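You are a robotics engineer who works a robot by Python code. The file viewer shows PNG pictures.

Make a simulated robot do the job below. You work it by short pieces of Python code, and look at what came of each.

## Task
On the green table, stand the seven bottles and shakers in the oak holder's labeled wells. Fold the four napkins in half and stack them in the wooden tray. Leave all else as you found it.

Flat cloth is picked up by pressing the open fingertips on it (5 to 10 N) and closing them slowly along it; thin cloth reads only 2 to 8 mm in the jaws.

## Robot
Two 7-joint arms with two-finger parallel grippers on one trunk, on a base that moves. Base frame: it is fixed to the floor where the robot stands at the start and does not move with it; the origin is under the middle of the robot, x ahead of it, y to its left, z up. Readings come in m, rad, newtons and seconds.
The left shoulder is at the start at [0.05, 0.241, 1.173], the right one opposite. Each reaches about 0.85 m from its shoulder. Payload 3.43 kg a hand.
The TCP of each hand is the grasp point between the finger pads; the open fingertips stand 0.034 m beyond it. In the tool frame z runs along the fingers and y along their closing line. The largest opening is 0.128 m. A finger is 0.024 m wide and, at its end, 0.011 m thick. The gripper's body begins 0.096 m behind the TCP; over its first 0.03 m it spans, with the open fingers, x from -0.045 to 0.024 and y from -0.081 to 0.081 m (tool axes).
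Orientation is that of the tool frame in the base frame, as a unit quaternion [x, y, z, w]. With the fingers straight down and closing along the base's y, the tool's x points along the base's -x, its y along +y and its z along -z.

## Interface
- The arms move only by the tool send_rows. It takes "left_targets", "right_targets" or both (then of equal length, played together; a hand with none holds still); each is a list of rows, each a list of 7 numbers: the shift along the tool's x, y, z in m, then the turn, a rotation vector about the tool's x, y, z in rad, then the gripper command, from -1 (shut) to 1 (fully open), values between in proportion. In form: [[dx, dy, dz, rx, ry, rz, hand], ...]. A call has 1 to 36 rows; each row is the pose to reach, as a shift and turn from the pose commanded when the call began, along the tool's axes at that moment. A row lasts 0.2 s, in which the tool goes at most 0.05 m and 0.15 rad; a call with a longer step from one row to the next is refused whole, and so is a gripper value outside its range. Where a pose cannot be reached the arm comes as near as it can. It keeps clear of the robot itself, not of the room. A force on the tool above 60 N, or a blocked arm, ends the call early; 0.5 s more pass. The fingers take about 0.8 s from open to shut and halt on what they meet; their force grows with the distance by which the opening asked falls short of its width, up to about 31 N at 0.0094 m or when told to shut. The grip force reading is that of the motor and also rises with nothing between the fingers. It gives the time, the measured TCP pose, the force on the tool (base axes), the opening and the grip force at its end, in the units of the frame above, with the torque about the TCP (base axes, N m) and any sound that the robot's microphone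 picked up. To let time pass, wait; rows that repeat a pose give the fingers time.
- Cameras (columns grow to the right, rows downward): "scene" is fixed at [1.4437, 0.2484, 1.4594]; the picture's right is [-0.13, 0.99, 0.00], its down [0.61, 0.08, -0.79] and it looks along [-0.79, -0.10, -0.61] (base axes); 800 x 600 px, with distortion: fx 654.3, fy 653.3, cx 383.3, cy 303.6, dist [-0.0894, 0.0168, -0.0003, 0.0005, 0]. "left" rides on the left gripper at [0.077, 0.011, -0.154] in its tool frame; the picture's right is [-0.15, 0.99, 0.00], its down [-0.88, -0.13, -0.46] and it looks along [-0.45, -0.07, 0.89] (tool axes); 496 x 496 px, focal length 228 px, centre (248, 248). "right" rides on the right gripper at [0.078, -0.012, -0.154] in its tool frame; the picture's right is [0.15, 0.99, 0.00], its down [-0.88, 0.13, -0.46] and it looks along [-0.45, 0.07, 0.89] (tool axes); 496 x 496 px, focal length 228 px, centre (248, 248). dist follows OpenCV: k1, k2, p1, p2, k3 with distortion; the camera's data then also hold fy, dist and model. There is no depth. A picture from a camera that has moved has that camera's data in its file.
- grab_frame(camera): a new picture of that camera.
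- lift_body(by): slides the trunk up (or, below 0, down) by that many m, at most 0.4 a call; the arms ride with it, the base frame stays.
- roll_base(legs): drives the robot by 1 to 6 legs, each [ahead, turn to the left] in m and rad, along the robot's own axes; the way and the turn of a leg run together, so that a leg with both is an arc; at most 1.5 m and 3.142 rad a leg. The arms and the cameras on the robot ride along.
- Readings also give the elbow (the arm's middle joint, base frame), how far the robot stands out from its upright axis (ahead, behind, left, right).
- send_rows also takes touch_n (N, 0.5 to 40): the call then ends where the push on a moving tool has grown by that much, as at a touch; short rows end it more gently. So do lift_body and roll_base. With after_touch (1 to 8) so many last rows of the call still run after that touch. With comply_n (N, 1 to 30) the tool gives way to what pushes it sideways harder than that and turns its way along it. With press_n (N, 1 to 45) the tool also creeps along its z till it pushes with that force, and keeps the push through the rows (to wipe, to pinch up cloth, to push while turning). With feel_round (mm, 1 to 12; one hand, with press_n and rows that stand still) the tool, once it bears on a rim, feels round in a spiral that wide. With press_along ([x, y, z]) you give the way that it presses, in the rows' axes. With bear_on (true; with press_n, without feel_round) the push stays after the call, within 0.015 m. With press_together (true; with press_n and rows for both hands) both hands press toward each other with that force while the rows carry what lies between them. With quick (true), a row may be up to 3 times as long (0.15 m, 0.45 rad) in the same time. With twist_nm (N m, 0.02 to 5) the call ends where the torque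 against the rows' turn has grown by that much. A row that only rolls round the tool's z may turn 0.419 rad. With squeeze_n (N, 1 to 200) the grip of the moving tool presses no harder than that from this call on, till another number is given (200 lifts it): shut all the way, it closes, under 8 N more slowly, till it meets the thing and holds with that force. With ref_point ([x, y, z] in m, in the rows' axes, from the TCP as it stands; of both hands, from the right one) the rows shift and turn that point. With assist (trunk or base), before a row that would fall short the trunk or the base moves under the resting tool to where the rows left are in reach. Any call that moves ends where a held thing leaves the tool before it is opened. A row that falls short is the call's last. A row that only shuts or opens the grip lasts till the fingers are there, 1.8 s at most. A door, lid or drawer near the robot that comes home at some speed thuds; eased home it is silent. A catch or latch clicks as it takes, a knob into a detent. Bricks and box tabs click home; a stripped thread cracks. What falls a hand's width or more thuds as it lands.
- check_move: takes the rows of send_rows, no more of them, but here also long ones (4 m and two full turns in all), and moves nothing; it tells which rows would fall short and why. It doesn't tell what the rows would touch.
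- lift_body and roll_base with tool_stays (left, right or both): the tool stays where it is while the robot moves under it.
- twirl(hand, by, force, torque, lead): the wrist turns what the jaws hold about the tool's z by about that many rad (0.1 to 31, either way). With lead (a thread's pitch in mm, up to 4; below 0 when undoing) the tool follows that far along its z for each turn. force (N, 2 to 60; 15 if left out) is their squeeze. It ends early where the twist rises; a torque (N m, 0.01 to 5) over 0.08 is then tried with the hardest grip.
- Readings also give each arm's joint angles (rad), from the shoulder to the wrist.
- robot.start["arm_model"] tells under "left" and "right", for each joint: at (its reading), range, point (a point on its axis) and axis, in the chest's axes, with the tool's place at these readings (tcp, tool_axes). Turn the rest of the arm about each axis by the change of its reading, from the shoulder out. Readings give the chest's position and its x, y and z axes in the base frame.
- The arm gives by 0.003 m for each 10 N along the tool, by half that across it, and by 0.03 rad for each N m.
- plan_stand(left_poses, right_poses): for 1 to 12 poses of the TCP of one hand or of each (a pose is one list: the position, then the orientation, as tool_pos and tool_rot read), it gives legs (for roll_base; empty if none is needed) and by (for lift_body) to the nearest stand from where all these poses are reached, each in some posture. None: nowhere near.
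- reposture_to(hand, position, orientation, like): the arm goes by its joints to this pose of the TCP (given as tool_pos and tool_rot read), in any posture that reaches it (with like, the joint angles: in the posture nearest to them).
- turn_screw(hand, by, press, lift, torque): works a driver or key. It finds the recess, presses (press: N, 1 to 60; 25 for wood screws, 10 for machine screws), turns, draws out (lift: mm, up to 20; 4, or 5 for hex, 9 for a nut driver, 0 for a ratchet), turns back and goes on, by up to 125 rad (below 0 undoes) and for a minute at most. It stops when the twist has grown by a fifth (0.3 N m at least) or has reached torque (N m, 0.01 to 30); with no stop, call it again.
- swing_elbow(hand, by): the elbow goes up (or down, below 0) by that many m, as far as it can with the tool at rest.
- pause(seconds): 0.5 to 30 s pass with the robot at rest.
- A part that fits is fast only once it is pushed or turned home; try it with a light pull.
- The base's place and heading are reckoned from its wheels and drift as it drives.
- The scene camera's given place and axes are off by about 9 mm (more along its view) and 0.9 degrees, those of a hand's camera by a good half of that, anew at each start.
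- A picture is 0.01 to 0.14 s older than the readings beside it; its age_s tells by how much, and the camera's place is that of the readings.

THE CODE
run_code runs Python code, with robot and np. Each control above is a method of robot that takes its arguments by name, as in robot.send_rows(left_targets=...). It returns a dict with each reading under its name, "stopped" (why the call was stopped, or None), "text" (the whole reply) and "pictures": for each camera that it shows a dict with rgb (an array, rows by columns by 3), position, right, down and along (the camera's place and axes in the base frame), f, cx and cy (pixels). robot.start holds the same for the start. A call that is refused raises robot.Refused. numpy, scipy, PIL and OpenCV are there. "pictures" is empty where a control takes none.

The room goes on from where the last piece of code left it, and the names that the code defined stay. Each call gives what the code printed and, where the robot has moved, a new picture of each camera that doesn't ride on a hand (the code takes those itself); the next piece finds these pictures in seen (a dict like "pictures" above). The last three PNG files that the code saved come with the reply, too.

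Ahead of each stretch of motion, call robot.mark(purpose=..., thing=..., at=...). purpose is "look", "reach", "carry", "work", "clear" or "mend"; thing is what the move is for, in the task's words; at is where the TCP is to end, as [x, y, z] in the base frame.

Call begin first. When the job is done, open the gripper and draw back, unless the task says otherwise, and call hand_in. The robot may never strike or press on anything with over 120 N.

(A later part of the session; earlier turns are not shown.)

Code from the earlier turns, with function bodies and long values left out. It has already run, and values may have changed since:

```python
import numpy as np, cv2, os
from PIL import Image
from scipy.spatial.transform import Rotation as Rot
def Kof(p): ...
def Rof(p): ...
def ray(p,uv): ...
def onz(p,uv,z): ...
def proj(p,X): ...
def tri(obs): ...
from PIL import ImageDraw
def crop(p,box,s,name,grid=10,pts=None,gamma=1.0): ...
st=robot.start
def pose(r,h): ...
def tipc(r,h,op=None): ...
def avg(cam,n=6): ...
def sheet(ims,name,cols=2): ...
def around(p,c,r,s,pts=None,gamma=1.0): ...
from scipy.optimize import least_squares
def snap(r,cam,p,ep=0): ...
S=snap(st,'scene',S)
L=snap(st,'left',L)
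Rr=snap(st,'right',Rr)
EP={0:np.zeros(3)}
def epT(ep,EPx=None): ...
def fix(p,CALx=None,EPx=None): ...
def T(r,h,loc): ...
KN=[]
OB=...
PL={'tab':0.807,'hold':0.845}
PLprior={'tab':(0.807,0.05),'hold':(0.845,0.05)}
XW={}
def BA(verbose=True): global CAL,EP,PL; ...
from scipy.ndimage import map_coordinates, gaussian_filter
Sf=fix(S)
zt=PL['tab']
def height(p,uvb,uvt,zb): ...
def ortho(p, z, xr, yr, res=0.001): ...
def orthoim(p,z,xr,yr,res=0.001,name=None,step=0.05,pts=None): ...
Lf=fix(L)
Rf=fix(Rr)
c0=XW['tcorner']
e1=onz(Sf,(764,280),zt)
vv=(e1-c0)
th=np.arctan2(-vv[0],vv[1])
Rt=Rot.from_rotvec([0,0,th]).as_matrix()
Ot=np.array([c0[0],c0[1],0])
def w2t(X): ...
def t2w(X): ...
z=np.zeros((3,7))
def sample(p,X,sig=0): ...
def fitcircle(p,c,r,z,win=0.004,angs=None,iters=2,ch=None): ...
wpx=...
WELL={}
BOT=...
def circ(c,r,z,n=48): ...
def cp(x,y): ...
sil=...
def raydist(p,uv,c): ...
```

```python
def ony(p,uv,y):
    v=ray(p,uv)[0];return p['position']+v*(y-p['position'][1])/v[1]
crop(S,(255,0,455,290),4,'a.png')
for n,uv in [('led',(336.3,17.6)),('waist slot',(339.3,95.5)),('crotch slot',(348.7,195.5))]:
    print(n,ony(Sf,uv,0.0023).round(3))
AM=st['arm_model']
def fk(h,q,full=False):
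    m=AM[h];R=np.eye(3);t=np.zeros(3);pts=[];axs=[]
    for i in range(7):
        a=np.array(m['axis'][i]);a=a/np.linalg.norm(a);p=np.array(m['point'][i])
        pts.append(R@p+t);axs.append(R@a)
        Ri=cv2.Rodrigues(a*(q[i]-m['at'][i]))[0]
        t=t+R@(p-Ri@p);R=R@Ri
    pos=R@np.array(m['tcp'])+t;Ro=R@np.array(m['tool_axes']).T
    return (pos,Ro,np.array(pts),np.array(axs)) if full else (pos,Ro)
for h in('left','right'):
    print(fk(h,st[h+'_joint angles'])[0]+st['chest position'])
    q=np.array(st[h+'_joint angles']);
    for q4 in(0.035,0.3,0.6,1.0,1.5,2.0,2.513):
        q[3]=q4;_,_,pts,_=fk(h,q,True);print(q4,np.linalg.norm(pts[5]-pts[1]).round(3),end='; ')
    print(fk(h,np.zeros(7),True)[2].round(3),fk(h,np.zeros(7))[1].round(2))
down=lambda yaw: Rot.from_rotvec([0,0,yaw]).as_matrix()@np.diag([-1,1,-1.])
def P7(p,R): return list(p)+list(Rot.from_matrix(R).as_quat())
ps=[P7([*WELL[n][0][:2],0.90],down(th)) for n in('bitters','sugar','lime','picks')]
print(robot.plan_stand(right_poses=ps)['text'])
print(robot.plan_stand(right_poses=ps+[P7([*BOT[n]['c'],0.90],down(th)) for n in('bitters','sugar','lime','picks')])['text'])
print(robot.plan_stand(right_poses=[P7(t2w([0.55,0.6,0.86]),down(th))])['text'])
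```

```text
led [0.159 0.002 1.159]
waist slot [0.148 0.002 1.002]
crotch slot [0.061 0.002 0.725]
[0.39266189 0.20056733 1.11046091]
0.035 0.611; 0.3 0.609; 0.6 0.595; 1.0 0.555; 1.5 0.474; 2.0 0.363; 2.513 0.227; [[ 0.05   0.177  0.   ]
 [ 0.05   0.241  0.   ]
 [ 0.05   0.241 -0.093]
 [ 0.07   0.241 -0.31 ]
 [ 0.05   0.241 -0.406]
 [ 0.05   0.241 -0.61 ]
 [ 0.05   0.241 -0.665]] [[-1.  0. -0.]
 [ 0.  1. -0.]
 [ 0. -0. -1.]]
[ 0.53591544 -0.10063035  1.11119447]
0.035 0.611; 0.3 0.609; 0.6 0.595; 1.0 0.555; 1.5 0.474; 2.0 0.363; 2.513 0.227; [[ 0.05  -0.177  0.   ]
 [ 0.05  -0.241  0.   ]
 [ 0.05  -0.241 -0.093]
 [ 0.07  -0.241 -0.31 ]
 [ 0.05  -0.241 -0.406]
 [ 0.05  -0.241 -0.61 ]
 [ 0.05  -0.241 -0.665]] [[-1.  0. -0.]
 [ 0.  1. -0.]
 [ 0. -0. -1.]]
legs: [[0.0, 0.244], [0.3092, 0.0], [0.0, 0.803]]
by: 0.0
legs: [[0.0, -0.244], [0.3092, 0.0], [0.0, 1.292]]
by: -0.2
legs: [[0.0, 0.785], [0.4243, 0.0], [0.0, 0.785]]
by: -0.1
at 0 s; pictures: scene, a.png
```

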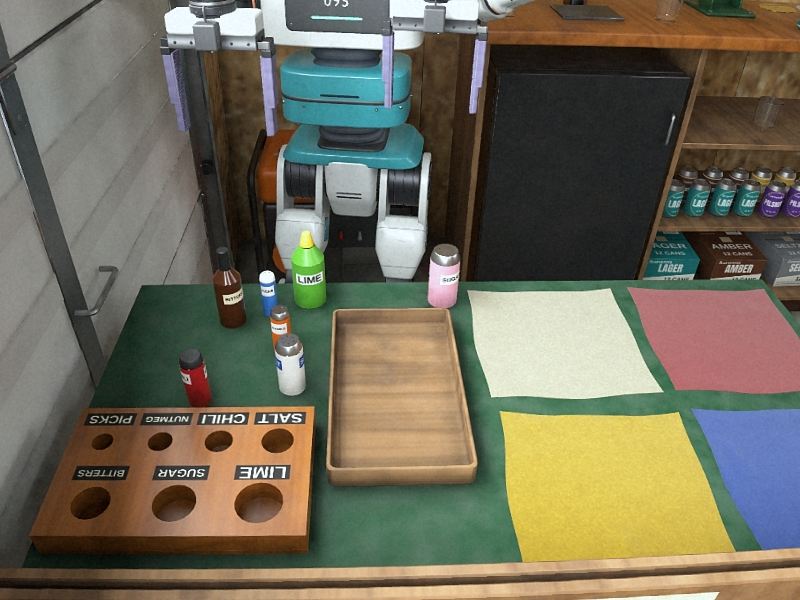

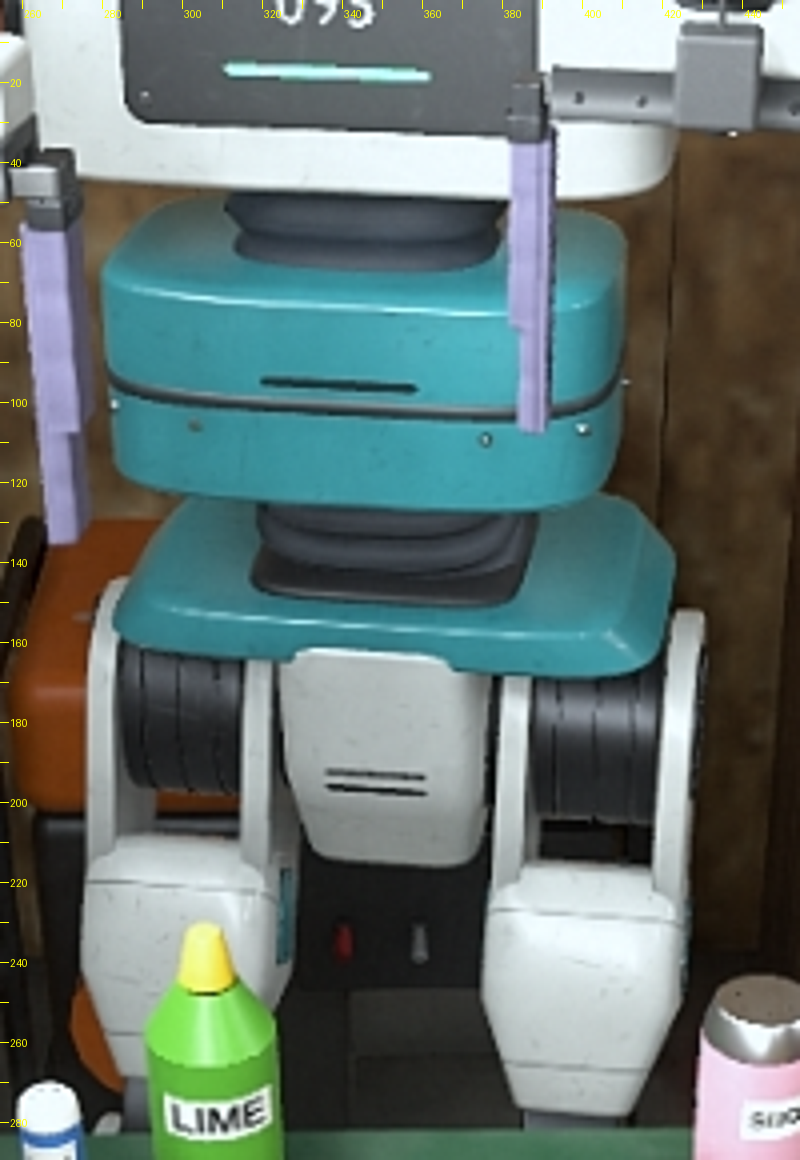

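```python
D0=np.diag([-1,1,-1.])
def Rz(a): return Rot.from_rotvec([0,0,a]).as_matrix()
def Ry(a): return Rot.from_rotvec([0,a,0]).as_matrix()
def Rx(a): return Rot.from_rotvec([a,0,0]).as_matrix()
rad=np.radians
def ori(yaw,tilt=0): return Rz(rad(yaw))@Ry(-rad(tilt))@D0   # in table frame; fingers lean toward yaw by tilt; camera on the side opposite yaw
LIM=np.array(AM['right']['range'])
def ik(h,p,R,q0,it=60,qn=None):
    q=np.array(q0,float)
    for i in range(it):
        pos,Ro,pts,axs=fk(h,q,True)
        e=np.r_[p-pos,0.25*cv2.Rodrigues(R@Ro.T)[0].ravel()]
        J=np.vstack([np.cross(axs,pos-pts).T,0.25*axs.T])
        m=np.minimum(q-LIM[:,0],LIM[:,1]-q)
        g=np.where(m<0.3,(0.3-m)*np.sign(LIM.mean(1)-q),0)*0.5
        if qn is not None: g=g+0.05*(qn-q)
        Ji=J.T@np.linalg.inv(J@J.T+1e-4*np.eye(6))
        dq=Ji@e+(np.eye(7)-Ji@J)@g
        dq*=min(1,0.3/np.abs(dq).max())
        q=np.clip(q+dq,LIM[:,0],LIM[:,1])
        if np.linalg.norm(e)<2e-4 and np.abs(dq).max()<3e-3: break
    return q,np.linalg.norm(e),np.minimum(q-LIM[:,0],LIM[:,1]-q).min()
def tochest(stand,p,R):
    u,v,ps,zc=stand;Rs=Rz(rad(ps));return Rs.T@(np.array(p)-[u,v,zc]),Rs.T@R
BT={n:w2t([*b['c'],0])[:2] for n,b in BOT.items()}
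WT={n:w2t(w[0])[:2] for n,w in WELL.items()}
def gpose(c,zb,yaw,tilt,hc,dz=0.014):
    R=ori(yaw,tilt); return np.array([c[0],c[1],zb+hc])-R[:,2]*dz,R
def sh(stand,h='right'):
    u,v,ps,zc=stand;return np.array([u,v,zc])+Rz(rad(ps))@[0.05,0.241*(1 if h=='left' else -1),0]
for stand in [(-0.25,0.56,20,1.1735),(-0.27,0.56,20,1.1735),(-0.27,0.58,25,1.1735),(-0.26,0.6,30,1.1735),(-0.24,0.54,10,1.1735)]:
    s=sh(stand);print(stand,s.round(3))
    for n in BT:
        o=[]
        for t in(0,15,25,35):
            b=np.r_[BT[n],zt+0.06];w=np.r_[WT[n],zt+0.066]
            db=np.linalg.norm((b-s)[:2]);dw=np.linalg.norm((w-s)[:2]);L_=0.25
            zb=b[2]+L_*np.cos(rad(t))-s[2];zw=w[2]+L_*np.cos(rad(t))-s[2]
            o.append((t,round(np.sqrt(db**2+(L_*np.sin(rad(t)))**2+zb**2),3),round(np.hypot(dw-L_*np.sin(rad(t)),zw),3)))
        print('  ',n,[tuple(map(float,x)) for x in o])
```

```text
(-0.25, 0.56, 20, 1.1735) [-0.121  0.351  1.174]
   bitters [(0.0, 0.287, 0.655), (15.0, 0.296, 0.591), (25.0, 0.31, 0.551), (35.0, 0.33, 0.517)]
   picks [(0.0, 0.239, 0.582), (15.0, 0.25, 0.518), (25.0, 0.267, 0.479), (35.0, 0.29, 0.445)]
   nutmeg [(0.0, 0.31, 0.549), (15.0, 0.318, 0.485), (25.0, 0.332, 0.446), (35.0, 0.351, 0.413)]
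   sugar [(0.0, 0.238, 0.62), (15.0, 0.249, 0.556), (25.0, 0.266, 0.517), (35.0, 0.289, 0.483)]
   lime [(0.0, 0.18, 0.598), (15.0, 0.193, 0.535), (25.0, 0.215, 0.496), (35.0, 0.243, 0.462)]
   salt [(0.0, 0.379, 0.508), (15.0, 0.386, 0.444), (25.0, 0.397, 0.405), (35.0, 0.413, 0.373)]
   chili [(0.0, 0.443, 0.524), (15.0, 0.449, 0.46), (25.0, 0.459, 0.421), (35.0, 0.472, 0.388)]
(-0.27, 0.56, 20, 1.1735) [-0.141  0.351  1.174]
   bitters [(0.0, 0.303, 0.673), (15.0, 0.311, 0.609), (25.0, 0.325, 0.569), (35.0, 0.344, 0.535)]
   picks [(0.0, 0.256, 0.599), (15.0, 0.266, 0.535), (25.0, 0.282, 0.496), (35.0, 0.304, 0.462)]
   nutmeg [(0.0, 0.329, 0.567), (15.0, 0.337, 0.503), (25.0, 0.349, 0.464), (35.0, 0.367, 0.431)]
   sugar [(0.0, 0.253, 0.639), (15.0, 0.263, 0.575), (25.0, 0.279, 0.536), (35.0, 0.301, 0.502)]
   lime [(0.0, 0.198, 0.618), (15.0, 0.21, 0.554), (25.0, 0.23, 0.515), (35.0, 0.257, 0.481)]
   salt [(0.0, 0.399, 0.527), (15.0, 0.405, 0.464), (25.0, 0.416, 0.425), (35.0, 0.431, 0.392)]
   chili [(0.0, 0.461, 0.543), (15.0, 0.467, 0.479), (25.0, 0.476, 0.44), (35.0, 0.489, 0.407)]
(-0.27, 0.58, 25, 1.1735) [-0.123  0.383  1.174]
   bitters [(0.0, 0.31, 0.671), (15.0, 0.318, 0.607), (25.0, 0.331, 0.568), (35.0, 0.35, 0.533)]
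   picks [(0.0, 0.259, 0.6), (15.0, 0.268, 0.536), (25.0, 0.284, 0.497), (35.0, 0.306, 0.463)]
   nutmeg [(0.0, 0.323, 0.564), (15.0, 0.331, 0.501), (25.0, 0.344, 0.462), (35.0, 0.362, 0.428)]
   sugar [(0.0, 0.22, 0.632), (15.0, 0.231, 0.569), (25.0, 0.25, 0.529), (35.0, 0.274, 0.495)]
   lime [(0.0, 0.195, 0.606), (15.0, 0.207, 0.542), (25.0, 0.227, 0.503), (35.0, 0.254, 0.469)]
   salt [(0.0, 0.389, 0.516), (15.0, 0.395, 0.452), (25.0, 0.406, 0.413), (35.0, 0.422, 0.38)]
   chili [(0.0, 0.46, 0.536), (15.0, 0.466, 0.472), (25.0, 0.475, 0.433), (35.0, 0.489, 0.4)]
(-0.26, 0.6, 30, 1.1735) [-0.096  0.416  1.174]
   bitters [(0.0, 0.316, 0.664), (15.0, 0.324, 0.601), (25.0, 0.337, 0.561), (35.0, 0.356, 0.527)]
   picks [(0.0, 0.261, 0.598), (15.0, 0.27, 0.534), (25.0, 0.286, 0.495), (35.0, 0.308, 0.461)]
   nutmeg [(0.0, 0.314, 0.557), (15.0, 0.322, 0.494), (25.0, 0.336, 0.455), (35.0, 0.354, 0.421)]
   sugar [(0.0, 0.18, 0.62), (15.0, 0.194, 0.557), (25.0, 0.215, 0.517), (35.0, 0.243, 0.483)]
   lime [(0.0, 0.192, 0.588), (15.0, 0.205, 0.525), (25.0, 0.226, 0.486), (35.0, 0.253, 0.452)]
   salt [(0.0, 0.374, 0.498), (15.0, 0.381, 0.435), (25.0, 0.392, 0.396), (35.0, 0.408, 0.364)]
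   chili [(0.0, 0.456, 0.524), (15.0, 0.462, 0.46), (25.0, 0.471, 0.421), (35.0, 0.485, 0.388)]
(-0.24, 0.54, 10, 1.1735) [-0.149  0.311  1.174]
   bitters [(0.0, 0.289, 0.665), (15.0, 0.297, 0.601), (25.0, 0.312, 0.562), (35.0, 0.332, 0.527)]
   picks [(0.0, 0.248, 0.588), (15.0, 0.258, 0.524), (25.0, 0.275, 0.485), (35.0, 0.297, 0.451)]
   nutmeg [(0.0, 0.328, 0.561), (15.0, 0.336, 0.497), (25.0, 0.349, 0.458), (35.0, 0.367, 0.424)]
   sugar [(0.0, 0.285, 0.637), (15.0, 0.294, 0.573), (25.0, 0.308, 0.534), (35.0, 0.329, 0.5)]
   lime [(0.0, 0.198, 0.622), (15.0, 0.21, 0.558), (25.0, 0.23, 0.519), (35.0, 0.257, 0.485)]
   salt [(0.0, 0.402, 0.531), (15.0, 0.408, 0.468), (25.0, 0.418, 0.429), (35.0, 0.434, 0.396)]
   chili [(0.0, 0.453, 0.541), (15.0, 0.459, 0.478), (25.0, 0.468, 0.439), (35.0, 0.482, 0.406)]
at 0 s; pictures: none, as the robot has not moved
```

```python
def arc(s,a,t):
    u,v,ps=s
    if abs(t)<1e-9: return np.array([u+a*np.cos(ps),v+a*np.sin(ps),ps])
    r=a/t;return np.array([u+r*(np.sin(ps+t)-np.sin(ps)),v-r*(np.cos(ps+t)-np.cos(ps)),ps+t])
def basepose(r):
    x,y,h=r['robot x, y, heading'];p=w2t([x,y,0]);return np.array([p[0],p[1],h-th])
s0=basepose(st);tg=np.array([-0.27,0.56,rad(20)])
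f=lambda x: arc(arc(s0,0.09,x[0]),x[1],x[2])-tg
x=least_squares(f,[1,0.3,-0.5]).x;legs=[[0.09,x[0]],[x[1],x[2]]];print(legs)
s=s0
for a,t in legs:
    for k in np.linspace(0,1,6):
        q=arc(s,a*k,t*k);W=lambda p:(q[:2]+Rz(q[2])[:2,:2]@p).round(3)
        print(q.round(3),'elbow',W([.326,-.31]),'shoulder',W([.05,-.32]),'rear',W([-.28,-.2]),'hip',W([.1,-.19]),'knee',W([.2,-.19]))
    s=arc(s,a,t)
stand=(-0.27,0.56,20,1.1735)
PHI={'lime':115,'sugar':90,'bitters':60,'picks':70,'nutmeg':45,'salt':30,'chili':20}
TAU={'lime':20,'sugar':20,'bitters':25,'picks':20,'nutmeg':20,'salt':20,'chili':20}
q=np.array(st['right_joint angles'])
def rel(p0,R0,p,R): return list(R0.T@(p-p0))+list(Rot.from_matrix(R0.T@R).as_rotvec())
p0,R0=pose(st,'right')
for n in PHI:
    rows=[]
    for c,zb,phi in((BT[n],zt+0.08,PHI[n]),(BT[n],zt,PHI[n]),(BT[n],zt+0.1,PHI[n]),(WT[n],zt+0.08,-15),(WT[n],zt+0.006,-15)):
        p,R=gpose(c,zb,phi+180,-TAU[n],0.062);pc,Rc=tochest(stand,p,R)
        q,e,m=ik('right',pc,Rc,q,200);el=Rz(rad(20))@fk('right',q,True)[2][3]+[-0.27,0.56,1.1735]
        print(n,q.round(2),round(e,4),round(m,2),el.round(2))
        rows.append(rel(p0,R0,pc+[0,0,1.1735],Rc)+[0])
    print(robot.check_move(right_targets=rows)['text'])
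```

```text
[[0.09, np.float64(1.1591651604209383)], [np.float64(0.27248665902234936), np.float64(-0.6563386809686874)]]
[-0.556  0.357 -0.154] elbow [-0.281  0.001] shoulder [-0.556  0.033] rear [-0.863  0.202] hip [-0.486  0.154] knee [-0.387  0.139]
[-0.538  0.356  0.078] elbow [-0.189  0.073] shoulder [-0.463  0.041] rear [-0.802  0.135] hip [-0.424  0.175] knee [-0.324  0.183]
[-0.52  0.36  0.31] elbow [-0.115  0.164] shoulder [-0.375  0.07 ] rear [-0.726  0.084] hip [-0.367  0.209] knee [-0.272  0.24 ]
[-0.504  0.367  0.542] elbow [-0.065  0.27 ] shoulder [-0.296  0.119] rear [-0.641  0.052] hip [-0.32   0.256] knee [-0.235  0.308]
[-0.49   0.378  0.774] elbow [-0.04   0.384] shoulder [-0.231  0.184] rear [-0.55  0.04] hip [-0.286  0.312] knee [-0.214  0.382]
[-0.479  0.392  1.005] elbow [-0.042  0.501] shoulder [-0.182  0.263] rear [-0.46   0.049] hip [-0.265  0.375] knee [-0.211  0.459]
[-0.479  0.392  1.005] elbow [-0.042  0.501] shoulder [-0.182  0.263] rear [-0.46   0.049] hip [-0.265  0.375] knee [-0.211  0.459]
[-0.446  0.436  0.874] elbow [0.001 0.487] shoulder [-0.169  0.269] rear [-0.473  0.093] hip [-0.237  0.391] knee [-0.172  0.468]
[-0.409  0.476  0.743] elbow [0.041 0.468] shoulder [-0.156  0.274] rear [-0.48   0.139] hip [-0.207  0.403] knee [-0.133  0.471]
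[-0.366  0.51   0.612] elbow [0.079 0.443] shoulder [-0.142  0.276] rear [-0.481  0.185] hip [-0.175  0.412] knee [-0.094  0.469]
[-0.32   0.538  0.48 ] elbow [0.113 0.414] shoulder [-0.128  0.277] rear [-0.476  0.231] hip [-0.143  0.416] knee [-0.055  0.462]
[-0.27   0.56   0.349] elbow [0.142 0.38 ] shoulder [-0.114  0.276] rear [-0.465  0.276] hip [-0.111  0.416] knee [-0.017  0.45 ]
lime [ 1.97  2.08 -1.75  2.4  -1.23  1.73 -1.25] 0.0 0.12 [-0.16  0.05  1.12]
lime [ 1.89  2.1  -2.02  2.38 -1.47  1.49 -1.36] 0.0 0.14 [-0.17  0.05  1.12]
lime [ 1.88  2.05 -1.61  2.39 -1.15  1.73 -1.23] 0.0 0.12 [-0.16  0.04  1.14]
lime [ 1.72  1.04 -1.75  1.16 -1.72  1.3   0.75] 0.0 0.71 [0.11 0.17 1.2 ]
lime [ 1.59  1.03 -1.79  1.14 -1.73  1.14  0.79] 0.0001 0.78 [0.11 0.17 1.17]
right hand would fall short: row 4, 5 (row 4: joint 7 at its end (1 is at the shoulder); short by 0.23 m and 2.199 rad; another posture of the arm reaches the last pose; with assist the robot looks for a place from which the rows are in reach)
sugar [ 1.79  1.23 -1.69  2.51 -1.51  1.21  0.13] 0.0331 0.0 [0.07 0.12 1.2 ]
sugar [ 1.58  1.21 -1.88  2.51 -1.88  1.06  0.17] 0.0231 0.0 [0.08 0.13 1.17]
sugar [ 1.85  1.23 -1.66  2.51 -1.42  1.24  0.13] 0.0279 0.0 [0.07 0.12 1.21]
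sugar [ 1.74  1.14 -1.78  1.01 -1.65  1.26  0.5 ] 0.0001 0.75 [0.09 0.14 1.19]
sugar [ 1.59  1.13 -1.81  1.   -1.62  1.08  0.53] 0.0002 0.76 [0.09 0.15 1.17]
right hand would fall short: row 1, 2, 3, 4, 5 (row 1: joint 4 at its end (1 is at the shoulder); short by 0.017 m and 0.105 rad; another posture of the arm reaches the last pose; with assist the robot looks for a place from which the rows are in reach)
bitters [ 1.76  2.35 -1.58  2.14 -1.27  1.47 -0.9 ] 0.0 0.21 [-0.25  0.06  1.14]
bitters [ 1.59  2.33 -1.81  2.11 -1.32  1.13 -1.02] 0.0 0.23 [-0.25  0.06  1.17]
bitters [ 1.56  2.35 -1.45  2.13 -1.16  1.39 -0.93] 0.0 0.22 [-0.25  0.06  1.18]
bitters [ 1.45  1.24 -1.32  0.89 -1.8   1.23  0.27] 0.0 0.78 [0.07 0.12 1.16]
bitters [ 1.29  1.22 -1.35  0.86 -1.73  1.05  0.28] 0.0 0.83 [0.07 0.12 1.14]
right hand would fall short: row 4, 5 (row 4: joint 7 at its end (1 is at the shoulder); short by 0.213 m and 2.793 rad; another posture of the arm reaches the last pose; with assist the robot looks for a place from which the rows are in reach)
picks [ 1.31  2.31 -1.37  2.33 -1.17  1.23 -0.91] 0.0 0.19 [-0.23  0.06  1.23]
picks [ 1.28  2.23 -1.67  2.31 -1.36  0.98 -0.93] 0.0 0.21 [-0.21  0.05  1.22]
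picks [ 1.33  2.31 -1.3   2.32 -1.12  1.3  -0.89] 0.0 0.19 [-0.23  0.06  1.23]
picks [ 1.09  1.52 -0.99  1.27 -1.75  1.34  0.36] 0.0 0.67 [-0.    0.07  1.17]
picks [ 0.96  1.5  -1.09  1.25 -1.7   1.11  0.39] 0.0 0.89 [-0.    0.07  1.16]
right hand would fall short: row 4, 5 (row 4: joint 7 at its end (1 is at the shoulder); short by 0.185 m and 2.601 rad; another posture of the arm reaches the last pose; with assist the robot looks for a place from which the rows are in reach)
nutmeg [ 1.01  2.06 -1.11  2.27 -1.33  1.03 -0.22] 0.0001 0.25 [-0.14  0.05  1.25]
nutmeg [ 0.92  1.98 -1.32  2.25 -1.54  0.79 -0.16] 0.0 0.27 [-0.12  0.05  1.24]
nutmeg [ 1.02  2.07 -1.05  2.26 -1.28  1.09 -0.22] 0.0 0.26 [-0.15  0.05  1.25]
nutmeg [ 0.87  1.46 -0.72  1.46 -1.85  1.42  0.58] 0.0 0.59 [0.01 0.08 1.15]
nutmeg [ 0.73  1.45 -0.79  1.45 -1.85  1.21  0.62] 0.0 0.8 [0.01 0.08 1.14]
right hand would fall short: row 4, 5 (row 4: joint 7 at its end (1 is at the shoulder); short by 0.119 m and 2.548 rad; another posture of the arm reaches the last pose; with assist the robot looks for a place from which the rows are in reach)
salt [ 0.71  1.81 -0.76  2.11 -1.51  1.11  0.22] 0.0001 0.4 [-0.06  0.05  1.23]
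salt [ 0.62  1.75 -0.92  2.09 -1.69  0.9   0.27] 0.0 0.42 [-0.05  0.06  1.21]
salt [ 0.73  1.81 -0.71  2.1  -1.47  1.17  0.21] 0.0 0.41 [-0.06  0.05  1.23]
salt [ 0.85  1.12 -0.55  1.66 -2.13  1.72  0.87] 0.0 0.29 [0.07 0.13 1.09]
salt [ 0.69  1.12 -0.58  1.65 -2.18  1.54  0.9 ] 0.0002 0.47 [0.05 0.13 1.07]
right hand would fall short: row 4, 5 (row 4: joint 7 at its end (1 is at the shoulder); short by 0.058 m and 2.409 rad; another posture of the arm reaches the last pose; with assist the robot looks for a place from which the rows are in reach)
chili [ 0.52  2.02 -0.82  1.83 -1.21  0.89 -0.1 ] 0.0 0.55 [-0.09  0.07  1.29]
chili [ 0.45  1.91 -0.94  1.81 -1.33  0.71 -0.05] 0.0 0.66 [-0.06  0.06  1.26]
chili [ 0.53  2.04 -0.78  1.82 -1.18  0.94 -0.11] 0.0 0.53 [-0.09  0.07  1.29]
chili [-0.52  1.95  0.28  1.59 -1.5   1.05  0.84] 0.0 0.62 [0.03 0.11 1.27]
chili [-0.74  1.97  0.28  1.58 -1.56  0.85  0.91] 0.0 0.41 [0.05 0.12 1.25]
right hand would fall short: row 1, 2, 3, 4, 5 (row 1: joint 7 at its end (1 is at the shoulder); short by 0.383 m and 2.339 rad; another posture of the arm reaches the last pose; with assist the robot looks for a place from which the rows are in reach)
at 0 s; pictures: scene
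```

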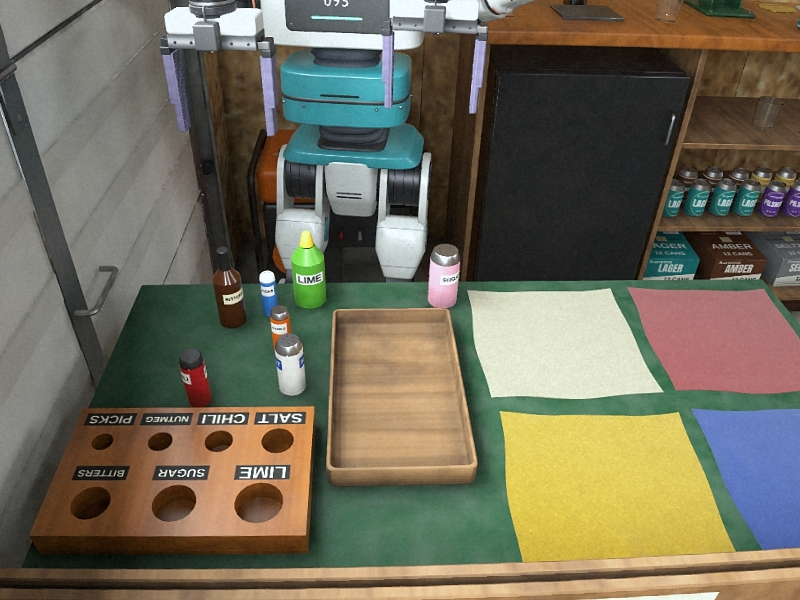

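```python
tg=np.array([-0.27,0.572,rad(20)])
f=lambda x: arc(arc(s0,0.10,x[0]),x[1],x[2])-tg
x=least_squares(f,[1,0.3,-0.5]).x;legs=[[0.10,float(x[0])],[float(x[1]),float(x[2])]];print(legs)
pe=t2w([tg[0],tg[1],0])+Rz(tg[2]+th)@np.array(st['right_tool_pos'])
robot.mark(purpose='reach',thing='bottles and shakers',at=pe.tolist())
r=robot.roll_base(legs=legs);print(r['text']);cur=r
EP[1]=np.zeros(3);EPC=1
def pics(cams=('scene','left','right'),n=4):
    return [snap(cur,c,avg(c,n),EPC) for c in cams]
S1,L1,R1=pics()
for p,nm in((L1,'b.png'),(R1,'c.png')): crop(p,(0,0,496,340),3,nm)
```

```text
[[0.1, 1.223814845757835], [0.2718713441754893, -0.7209883663055842]]
t: 5.7
left_tool_pos: [0.5051, 0.599, 1.1106]
left_tool_rot: [-0.237, 0.972, -0.001, 0.001]
left_force: [1.0, -0.5, 0.6]
left_moment: [0.22, 0.29, 0.09]
left_opening: 0.128
left_gripper_force: 0.1
left_joint angles: [2.145, 0.824, -1.703, 1.908, 2.035, -1.716, 1.094]
left_elbow: [0.253, 0.756, 1.294]
right_tool_pos: [0.7706, 0.3965, 1.1109]
right_tool_rot: [-0.236, 0.972, -0.001, -0.001]
right_force: [1.2, 1.0, -0.7]
right_moment: [-0.22, 0.23, -0.01]
right_opening: 0.128
right_gripper_force: 0.1
right_joint angles: [2.005, 0.288, -1.738, 1.14, -1.176, 1.71, -2.297]
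right_elbow: [0.68, 0.115, 1.298]
trunk travel left (down, up): [-0.345, 0.056]
robot x, y, heading: [0.2487, 0.2404, 0.477]
stands out: [0.58, 0.28, 0.52, 0.38]
chest position: [0.2478, 0.241, 1.1735]
chest axes: [[0.889, 0.4579, -0.0003], [-0.4579, 0.889, 0.0], [0.0003, 0.0001, 1.0]]
at 6 s; pictures: scene, b.png, c.png
```

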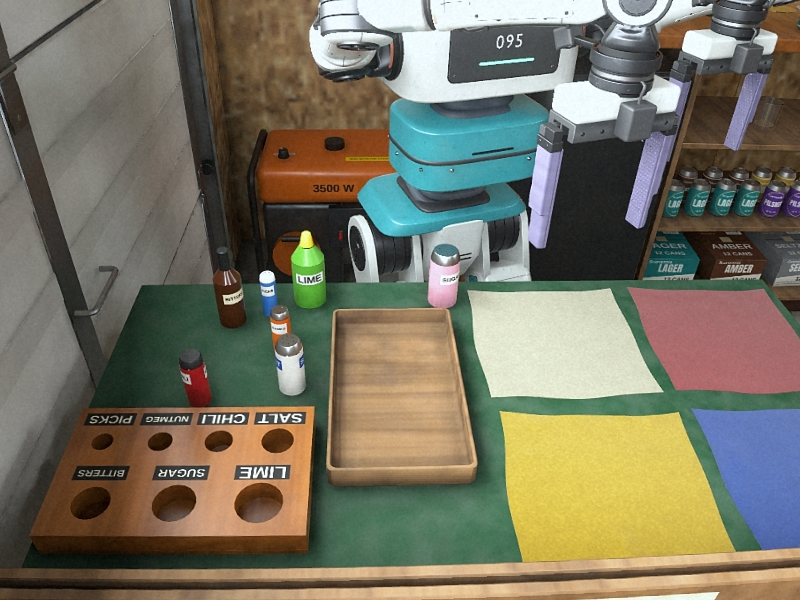

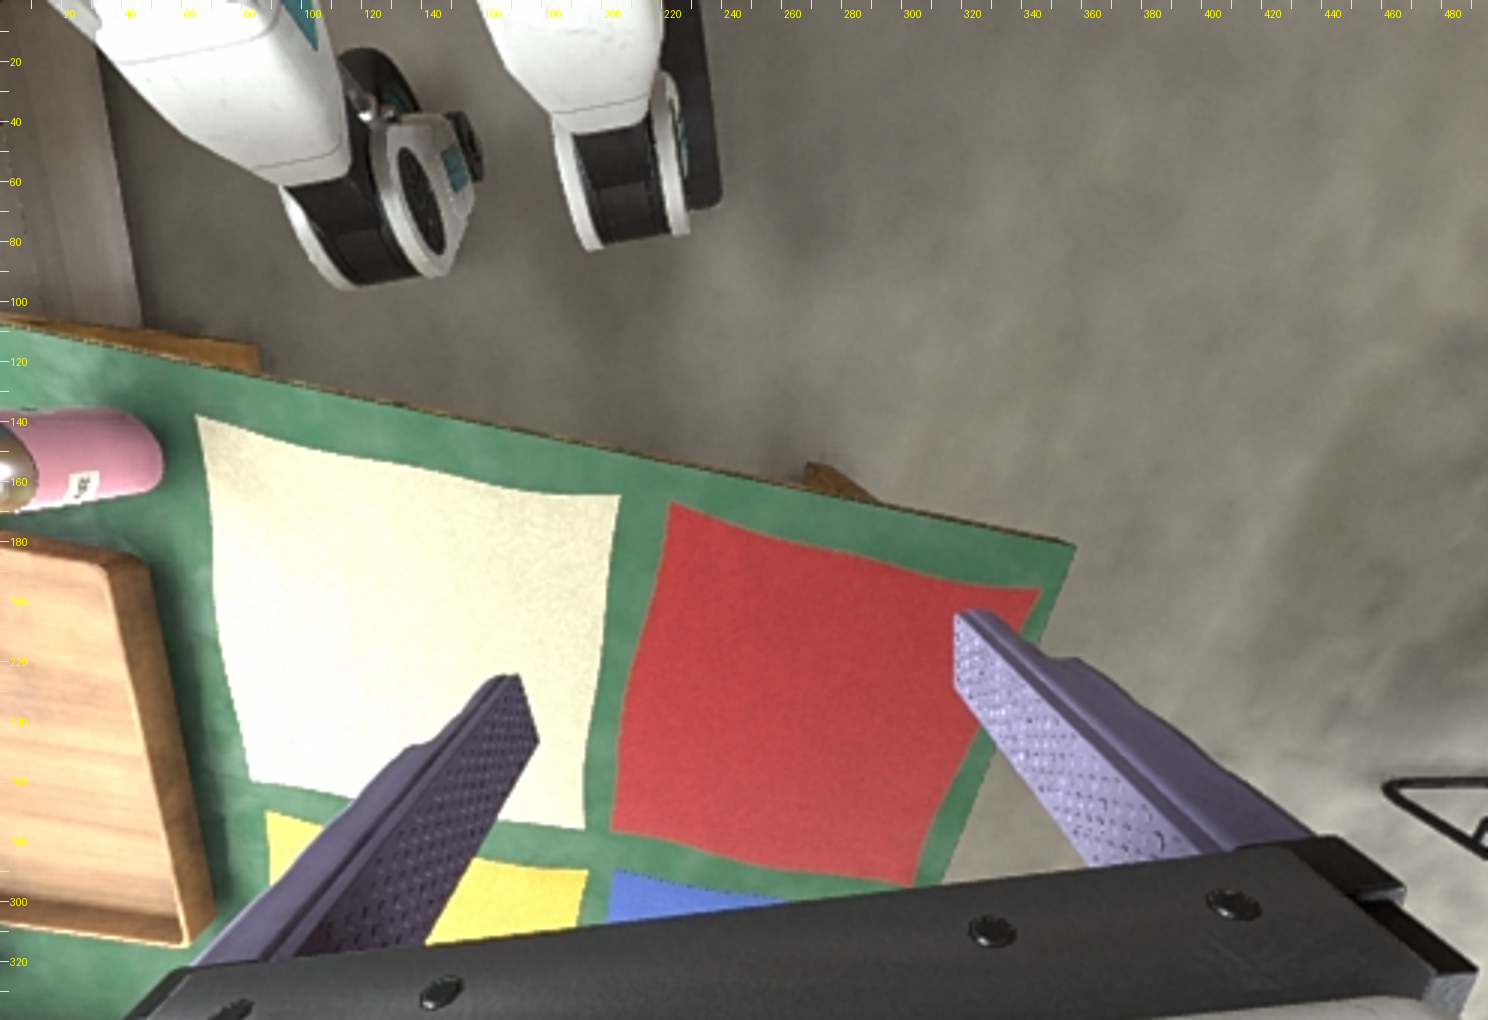

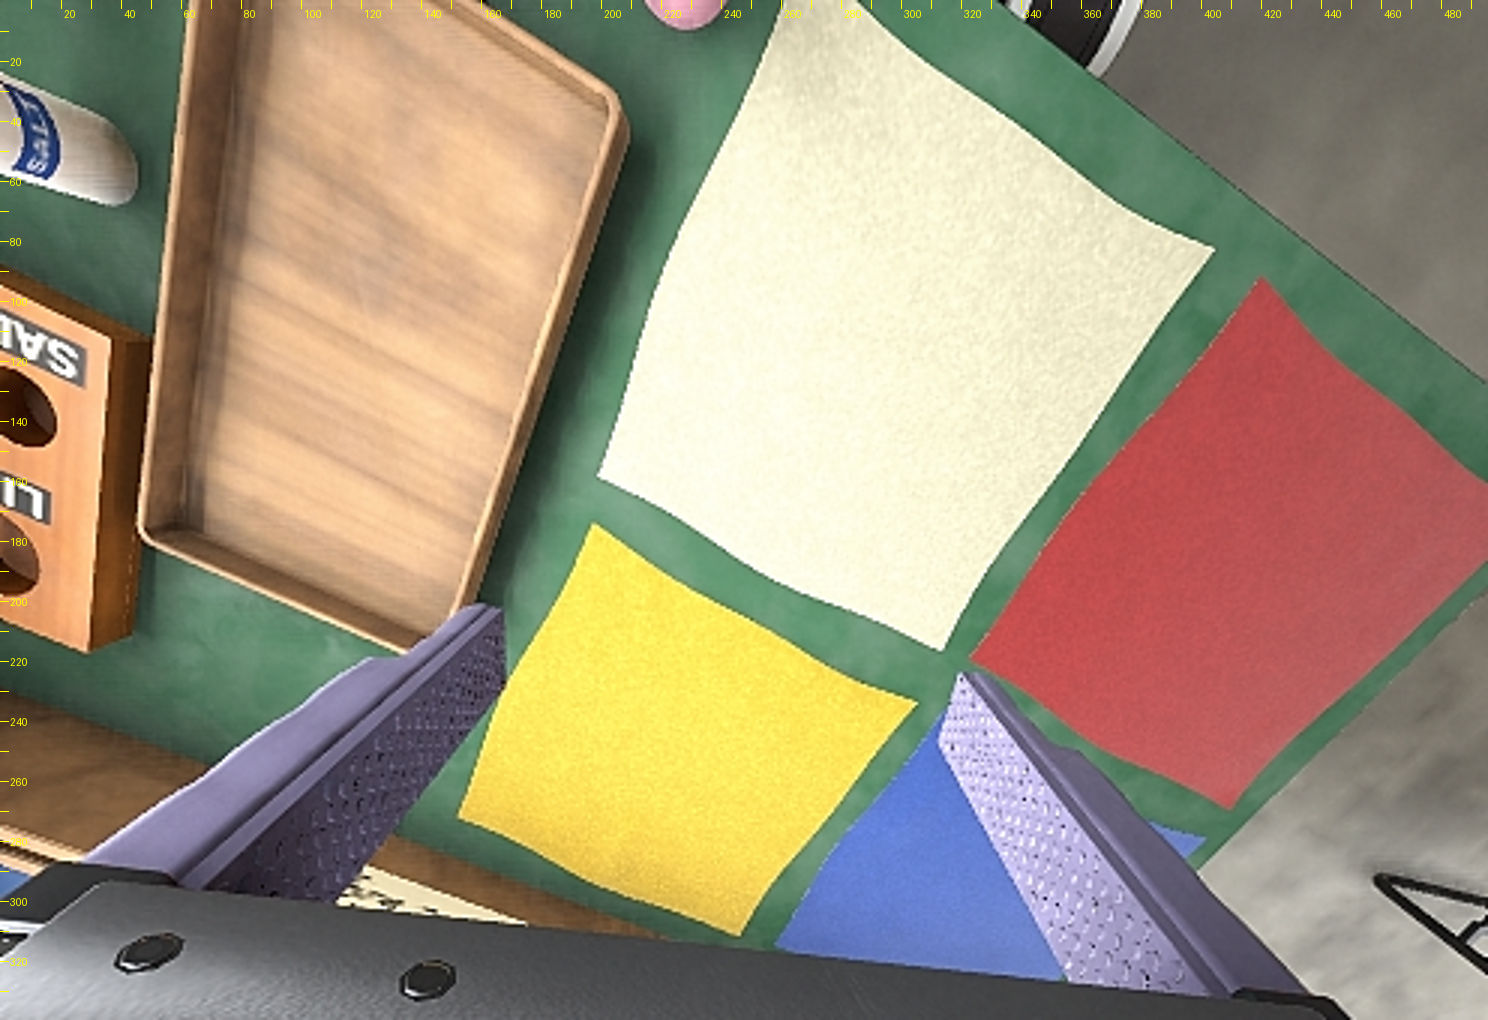

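```python
def finecorner(pf,X,z,a1,a2,L0=0.003,L1=0.022,win=0.004,iters=3):
    # corner near X on plane z, edges leaving along table-frame directions a1,a2 (deg); returns world point
    c=np.array(X[:2],float);dirs=[np.array([np.cos(rad(a)+th),np.sin(rad(a)+th)]) for a in(a1,a2)];errs=[]
    for it in range(iters):
        lines=[];errs=[]
        for d in dirs:
            nrm=np.array([-d[1],d[0]]);E=[];ds=np.arange(-win,win+1e-9,0.0002)
            for l in np.linspace(L0+win*0.5,L1,14):
                Q=c+d*l+np.outer(ds,nrm);v=sample(pf,np.c_[Q,np.full(len(ds),z)])
                g=np.linalg.norm(np.gradient(gaussian_filter(v,(3,0),mode='nearest'),axis=0),axis=1)
                k=np.argmax(g);w=np.clip(g-0.5*g[k],0,None)*(np.abs(ds-ds[k])<0.0025)
                E.append((l,(w*ds).sum()/w.sum()))
            E=np.array(E);s=least_squares(lambda x:x[0]+x[1]*E[:,0]-E[:,1],[np.median(E[:,1]),0],loss='cauchy',f_scale=0.0003,x_scale=[.001,.1])
            dd=d+nrm*s.x[1];lines.append((c+nrm*s.x[0],dd/np.linalg.norm(dd)));errs.append(np.median(abs(s.fun)))
        t=np.linalg.solve(np.c_[lines[0][1],-lines[1][1]],lines[1][0]-lines[0][0]);c=lines[0][0]+t[0]*lines[0][1]
        dirs=[l[1] for l in lines];win=0.004
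    return np.array([*c,z]),max(errs)
zn=zt+0.002
CD={'nr':(0,90),'nl':(0,-90),'fr':(180,90),'fl':(180,-90)}
man={'cream_nr':[(S,(466.7,289.5)),(Rr,(434.7,207.8)),(L,(294.4,242.6)),(L1,(64.7,137.3))],
'cream_nl':[(S,(610.5,287.9)),(L,(413.7,210.0)),(L1,(206.5,164.3)),(R1,(404.7,82.3))],
'cream_fr':[(S,(491,397)),(L1,(82.5,259.5)),(R1,(198.3,158.3))],
'cream_fl':[(S,(663.5,391.3)),(L1,(194.5,276)),(R1,(313.7,216.7))],
'red_nr':[(S,(626.5,286.7)),(L,(429.5,204.2)),(L1,(222.7,166)),(R1,(420,91.3))],
'red_nl':[(S,(763.5,288.5)),(L1,(346.3,195.5))],
'red_fr':[(S,(675,389.5)),(L1,(203,276)),(R1,(322.5,218.7))],
'red_fl':[(L1,(303.7,294.7)),(R1,(409.7,269.3))],
'yellow_nr':[(S,(499.5,410.5)),(L1,(87.7,269.7)),(R1,(197.3,173.5))],
'yellow_nl':[(S,(678.8,411.5)),(Rr,(492.4,314.2)),(L1,(195.3,289.5)),(R1,(305.5,233.5))],
'yellow_fr':[(R1,(152,272.3))],'yellow_fl':[(R1,(246.5,311.3))],
'blue_nr':[(S,(691,407.3)),(L1,(204.3,289))],'blue_fr':[(R1,(258,314.5))],'blue_nl':[(R1,(401.5,278.7))]}
for k in('cream1','yellow','cream2','red1'): OB.pop(k,None)
for n,o in man.items():
    oo=[]
    for p,uv in o:
        pf=fix(p);X,e=finecorner(pf,onz(pf,uv,zn),zn,*CD[n[-2:]]);u2=proj(pf,X)
        if np.linalg.norm(u2-uv)>1.5: print('check',n,p['cam'],p['ep'],(u2-uv).round(1),e);u2=np.array(uv)
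        oo.append((p,tuple(u2)))
    OB[n]=('nap',oo)
for n in WELL: OB['w_'+n]=('hold',[(S,tuple(proj(Sf,WELL[n][0])))])
PLprior['hold']=(PL['hold'],0.002)
OB['h_fl']=('hold',[(S,(305.3,534.7)),(R1,(29.5,217))])
OB['h_nl']=('hold',[(S,(313.7,405.3)),(R1,(36.5,112))])
OB['h_flb']=('tab',[(S,(307.3,553)),(R1,(44,211))])
BA()
ims=[]
for h in('right','left'):
    Re,te=epT(1);q=proj(fix(S1),tipc(cur,h)@Re.T+te)
    ims+= [around(S1,q[:4].mean(0),16,16,q),around(S1,q[4:].mean(0),16,16,q)]
sheet(ims,'a.png')
```

```text
check red_fl left 1 [-0.1  1.6] 0.0005447212629161985
bitters [ 0.6786 -0.0806  0.9526] [[-0.3, -0.0], [0.3, -0.1]]
picks [ 0.6493 -0.0267  0.8968] [[-0.4, 0.1], [0.5, -0.1]]
sugar [0.5801 0.2436 0.9183] [[-0.1, 0.0], [0.1, 0.2], [-0.0, -0.2]]
nutmeg [0.7347 0.0145 0.8962] [[-0.3, 0.0], [0.4, -0.1]]
tcorner [ 0.603  -0.2674  0.8175] [[0.2, 0.0], [-0.3, 0.1]]
cream_nr [0.5461 0.2843 0.8202] [[-0.1, 0.6], [0.1, -0.4], [0.2, 0.1], [-0.1, -0.1]]
cream_nl [0.5061 0.5303 0.8197] [[0.1, 0.1], [-0.2, -0.1], [0.0, 0.3], [0.2, -0.1]]
cream_fr [0.7953 0.3224 0.8199] [[0.1, 0.0], [0.0, -0.6], [-0.2, 0.2]]
cream_fl [0.7548 0.5685 0.8191] [[0.1, 0.0], [-0.4, 0.2], [0.3, -0.1]]
red_nr [0.4987 0.56   0.8191] [[-0.2, -0.1], [0.5, -0.2], [-0.1, 0.1], [-0.2, 0.0]]
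red_nl [0.4679 0.808  0.8195] [[0.2, -0.0], [-0.2, -0.2]]
red_fr [0.7489 0.5868 0.8191] [[0.0, -0.1], [-0.3, -0.2], [0.1, 0.3]]
red_fl [0.7196 0.8359 0.8195] [[0.2, 0.3], [-0.1, -0.3]]
yellow_nr [0.8199 0.3338 0.8191] [[-0.1, -0.1], [-0.1, 0.1], [0.1, 0.2]]
yellow_nl [0.7922 0.5809 0.8191] [[-0.1, -0.3], [-0.4, 0.5], [0.5, -0.1], [0.1, 0.2]]
yellow_fr [1.0699 0.3583 0.8195] [[-0.0, -0.0]]
yellow_fl [1.0423 0.6039 0.8195] [[-0.0, -0.0]]
blue_nr [0.7842 0.5995 0.8197] [[-0.2, 0.0], [0.3, 0.1]]
blue_fr [1.033  0.6342 0.8195] [[-0.0, -0.0]]
blue_nl [0.7456 0.844  0.8195] [[-0.0, -0.0]]
w_picks [ 0.9709 -0.1533  0.8536] [[-0.0, 0.0]]
w_nutmeg [ 0.9601 -0.0824  0.8536] [[-0.0, 0.0]]
w_chili [ 0.9492 -0.0114  0.8536] [[-0.0, 0.0]]
w_salt [0.9383 0.0595 0.8536] [[0.0, 0.0]]
w_bitters [ 1.0578 -0.1265  0.8536] [[0.0, 0.0]]
w_sugar [ 1.0436 -0.033   0.8536] [[-0.0, -0.0]]
w_lime [1.0293 0.0606 0.8536] [[0.0, 0.0]]
h_fl [1.0631 0.1212 0.8535] [[0.2, -0.1], [-0.4, 0.2]]
h_nl [0.8754 0.0919 0.8537] [[-0.1, 0.3], [0.2, -0.2]]
h_flb [1.0629 0.1207 0.8175] [[-0.0, 0.1], [0.1, -0.1]]
{'scene': [-0.0053, 0.0003, -0.008, 0.0106, 0.0147, -0.0028], 'left': [-0.0001, 0.0036, -0.0006, 0.0045, 0.0117, 0.0003], 'right': [0.0032, 0.0014, 0.0064, -0.0071, 0.0039, 0.0078]} {0: [0.0, 0.0, 0.0], 1: [0.0023, 0.0038, 0.0091]} {'tab': np.float64(0.8174708882972156), 'hold': np.float64(0.8536352406352048)} 24.597802025360416
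at 6 s; pictures: t.png, a.png
```

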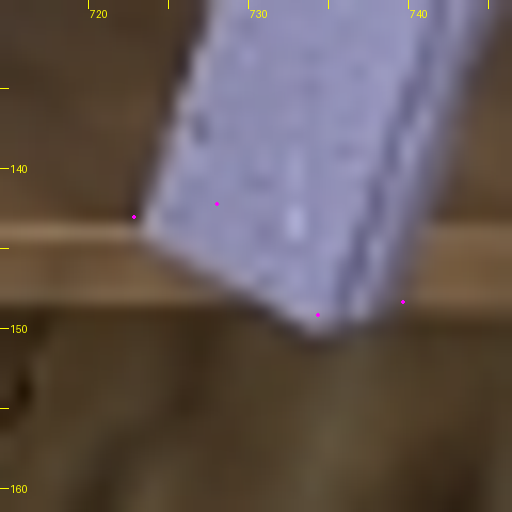

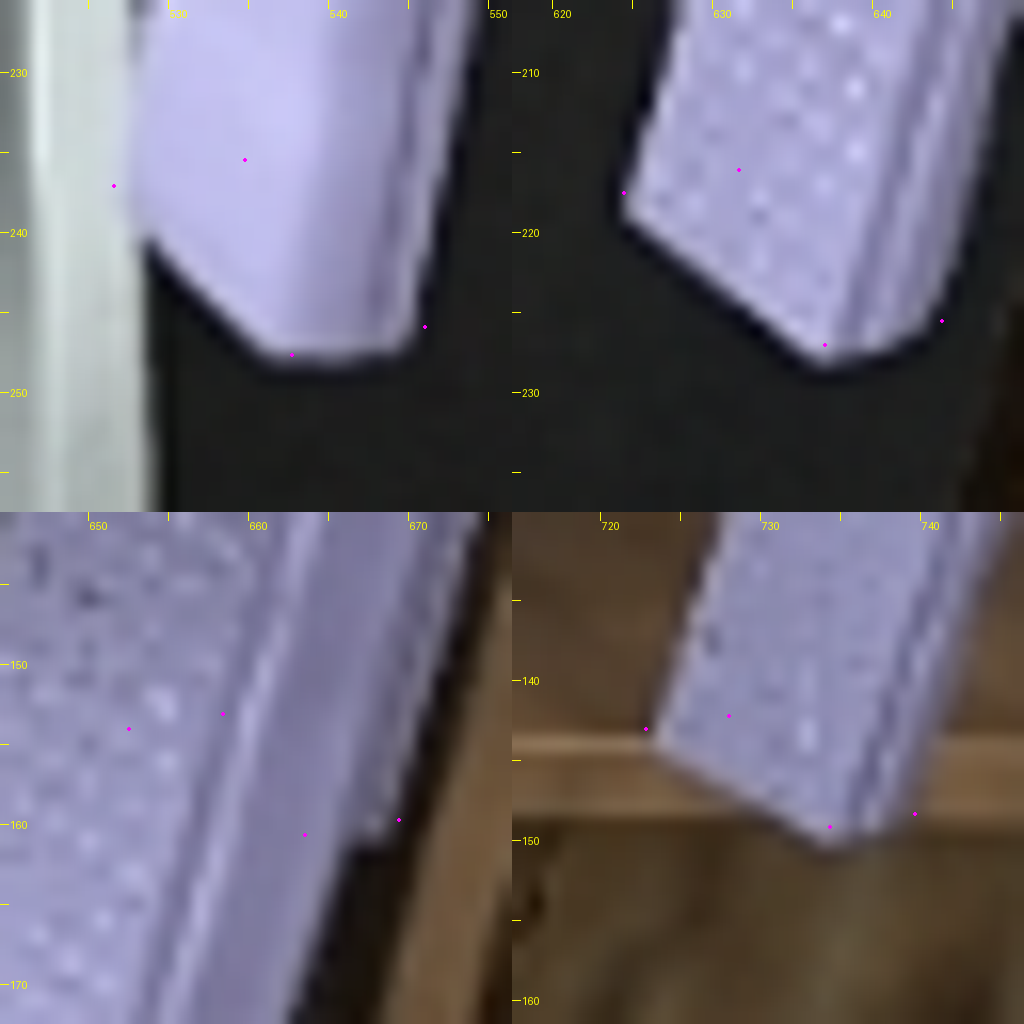

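```python
KN+= [(S1,T(cur,'right',(-.012,.064,.034)),1,(636.8,228.4),0.8),(S1,T(cur,'right',(.012,.064,.034)),1,(624.3,219.2),0.8),
      (S1,T(cur,'left',(-.012,.064,.034)),1,(734.3,150.5),1.0),(S1,T(cur,'left',(.012,.064,.034)),1,(723.2,144.4),1.0)]
BA(False);zt=PL['tab'];Sf=fix(S);print(PL,EP)
def t2o(p,R=None):
    Re,te=epT(EPC);po=Re.T@(t2w(p)-te)
    return po if R is None else (po,Re.T@Rt@R)
def o2t(p,R=None):
    Re,te=epT(EPC);pt=w2t(Re@np.array(p)+te)
    return pt if R is None else (pt,Rt.T@Re@R)
def tp(h,r=None): return o2t(*pose(r or cur,h))
def yt(R):
    x=-R[:,1];yaw=np.degrees(np.arctan2(R[1,1],R[0,1]))-90
    Q=Rz(-rad(yaw))@R
    return yaw,np.degrees(np.arctan2(Q[0,2],-Q[2,2])),np.degrees(np.arcsin(R[2,1]))
def g_of(w): return float(np.clip(w/0.064-1,-1,1))
GRIP={'left':1.0,'right':1.0}
YAW={'left':20.,'right':20.}
def state(h):
    p,R=tp(h);y,t,ro=yt(R);y=y+360*np.round((YAW[h]-y)/360);return np.r_[p,y,t,ro]
def Rst(s): return Rz(rad(s[3]))@Rx(rad(s[5]))@Ry(-rad(s[4]))@D0
def dense(W,rnd=0.5,n=30):
    # waypoints -> dense path with rounded corners (quadratic Bezier); returns path and waypoint parameter
    W=[np.array(w,float) for w in W];out=[W[0]];last=W[0]
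    rn=rnd if np.ndim(rnd) else [rnd]*(len(W)-2)
    for i in range(1,len(W)-1):
        r_=rn[i-1];ra,rb=(r_,r_) if np.ndim(r_)==0 else r_
        a=W[i]+(W[i-1]-W[i])*ra;b=W[i]+(W[i+1]-W[i])*rb
        for t in np.linspace(0,1,n)[1:]: out.append(last+(a-last)*t)
        for t in np.linspace(0,1,n)[1:]: out.append((1-t)**2*a+2*t*(1-t)*W[i]+t*t*b)
        last=b
    for t in np.linspace(0,1,n)[1:]: out.append(last+(W[-1]-last)*t)
    return np.array(out)
def timed(Ps,v=0.04,w=0.135,ease=(1.5,2.0),N=None):
    c=np.zeros(len(Ps[0])-1)
    for Pp in Ps:
        d=np.diff(Pp,axis=0);c=np.maximum(c,np.maximum(np.linalg.norm(d[:,:3],axis=1)/v,rad(np.linalg.norm(d[:,3:6],axis=1))/w))
    s=np.r_[0,np.cumsum(c+1e-9)];Ltot=s[-1]
    if N is None: N=max(2,int(np.ceil(Ltot+(ease[0]+ease[1])/2)))
    tt=np.linspace(0,N,N*20+1);sp=np.ones_like(tt)
    if ease[0]>0: sp=np.minimum(sp,tt/ease[0])
    if ease[1]>0: sp=np.minimum(sp,(N-tt)/ease[1])
    ss=np.cumsum(sp);ss=(ss-ss[0])/(ss[-1]-ss[0])*Ltot;sk=ss[20::20]
    return [np.array([np.interp(sk,s,Pp[:,j]) for j in range(Pp.shape[1])]).T for Pp in Ps]
def torows(h,Q):
    p0,R0=tp(h)
    return [[float(x) for x in rel(p0,R0,s[:3],Rst(s))]+[float(np.clip(s[6],-1,1))] for s in Q]
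def wp(p,yaw,tilt=0,g=None,roll=0): return np.r_[p,yaw,tilt,roll,np.nan if g is None else g]
def plan(paths,rnd=0.5,**kw):
    hs=list(paths);Ps=[]
    for h in hs:
        W=[np.r_[state(h),GRIP[h]]]
        for w in paths[h]:
            w=np.array(w,float)
            if np.isnan(w[6]): w[6]=W[-1][6]
            W.append(w)
        Ps.append(dense(W,rnd))
    return dict(zip(hs,timed(Ps,**kw)))
def show(r):
    o=f"t={r['t']} stopped={r['stopped']}"
    for h in('left','right'):
        s=state(h);o+=f"\n {h}: p={s[:3].round(4)} ytr={s[3:].round(1)} F={r[h+'_force']} M={r[h+'_moment']} open={r[h+'_opening']} gf={r[h+'_gripper_force']} elbow={o2t(r[h+'_elbow']).round(2)} q={np.round(r[h+'_joint angles'],2)}"
    known=('t:','left_','right_','trunk travel','robot x','stands out','chest')
    o+=''.join('\n # '+l for l in r['text'].split('\n') if not l.startswith(known))
    print(o,'chest z',r['chest position'][2])
def run(Q,purpose=None,thing=None,check=False,quiet=False,**kw):
    global cur
    rows={h+'_targets':torows(h,q) for h,q in Q.items()}
    if check:
        print(len(list(Q.values())[0]),'rows',robot.check_move(**rows)['text']);return
    if purpose:
        h=list(Q)[-1];robot.mark(purpose=purpose,thing=thing,at=[float(x) for x in t2o(Q[h][-1][:3])])
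    r=robot.send_rows(**rows,**kw);cur=r
    for h,q in Q.items():
        GRIP[h]=q[-1][6]
        if r['stopped'] is None: YAW[h]=q[-1][3]
        else: YAW[h]=q[np.argmin(np.linalg.norm(q[:,:3]-tp(h)[0],axis=1))][3]
    if not quiet: show(r)
    return r
for n in WELL: WT[n]=w2t(XW['w_'+n])[:2]
c=XW['w_lime']
pp=np.vstack([proj(Sf,circ(c,0.027,c[2]-d,90)) for d in(0,0.024,0.030)]+[proj(Sf,circ(XW['w_chili'],0.017,c[2]-d,60)) for d in(0,0.024,0.030)])
crop(S,(195,420,295,530),10,'a.png',pts=pp,gamma=0.7)
print(state('right'),state('left'),np.abs(Rst(state('right'))-tp('right')[1]).max())
Q=plan({'right':[wp([*BT['salt'],zt+0.16],-90,0,g_of(0.06))]})
run(Q,check=True)
```

```text
{'tab': np.float64(0.8180568108704014), 'hold': np.float64(0.8539765287632949)} {0: array([0., 0., 0.]), 1: array([0.00205914, 0.00427037, 0.00840622])}
[ 0.26543308  0.6416558   1.1109     19.13827176 -0.13836035 -0.08429879] [ 0.03134819  0.87977503  1.1106     19.24937161  0.08414496 -0.13840915] 2.6136828508785404e-09
16 rows every row is in reach
at 6 s; pictures: scene, a.png
```

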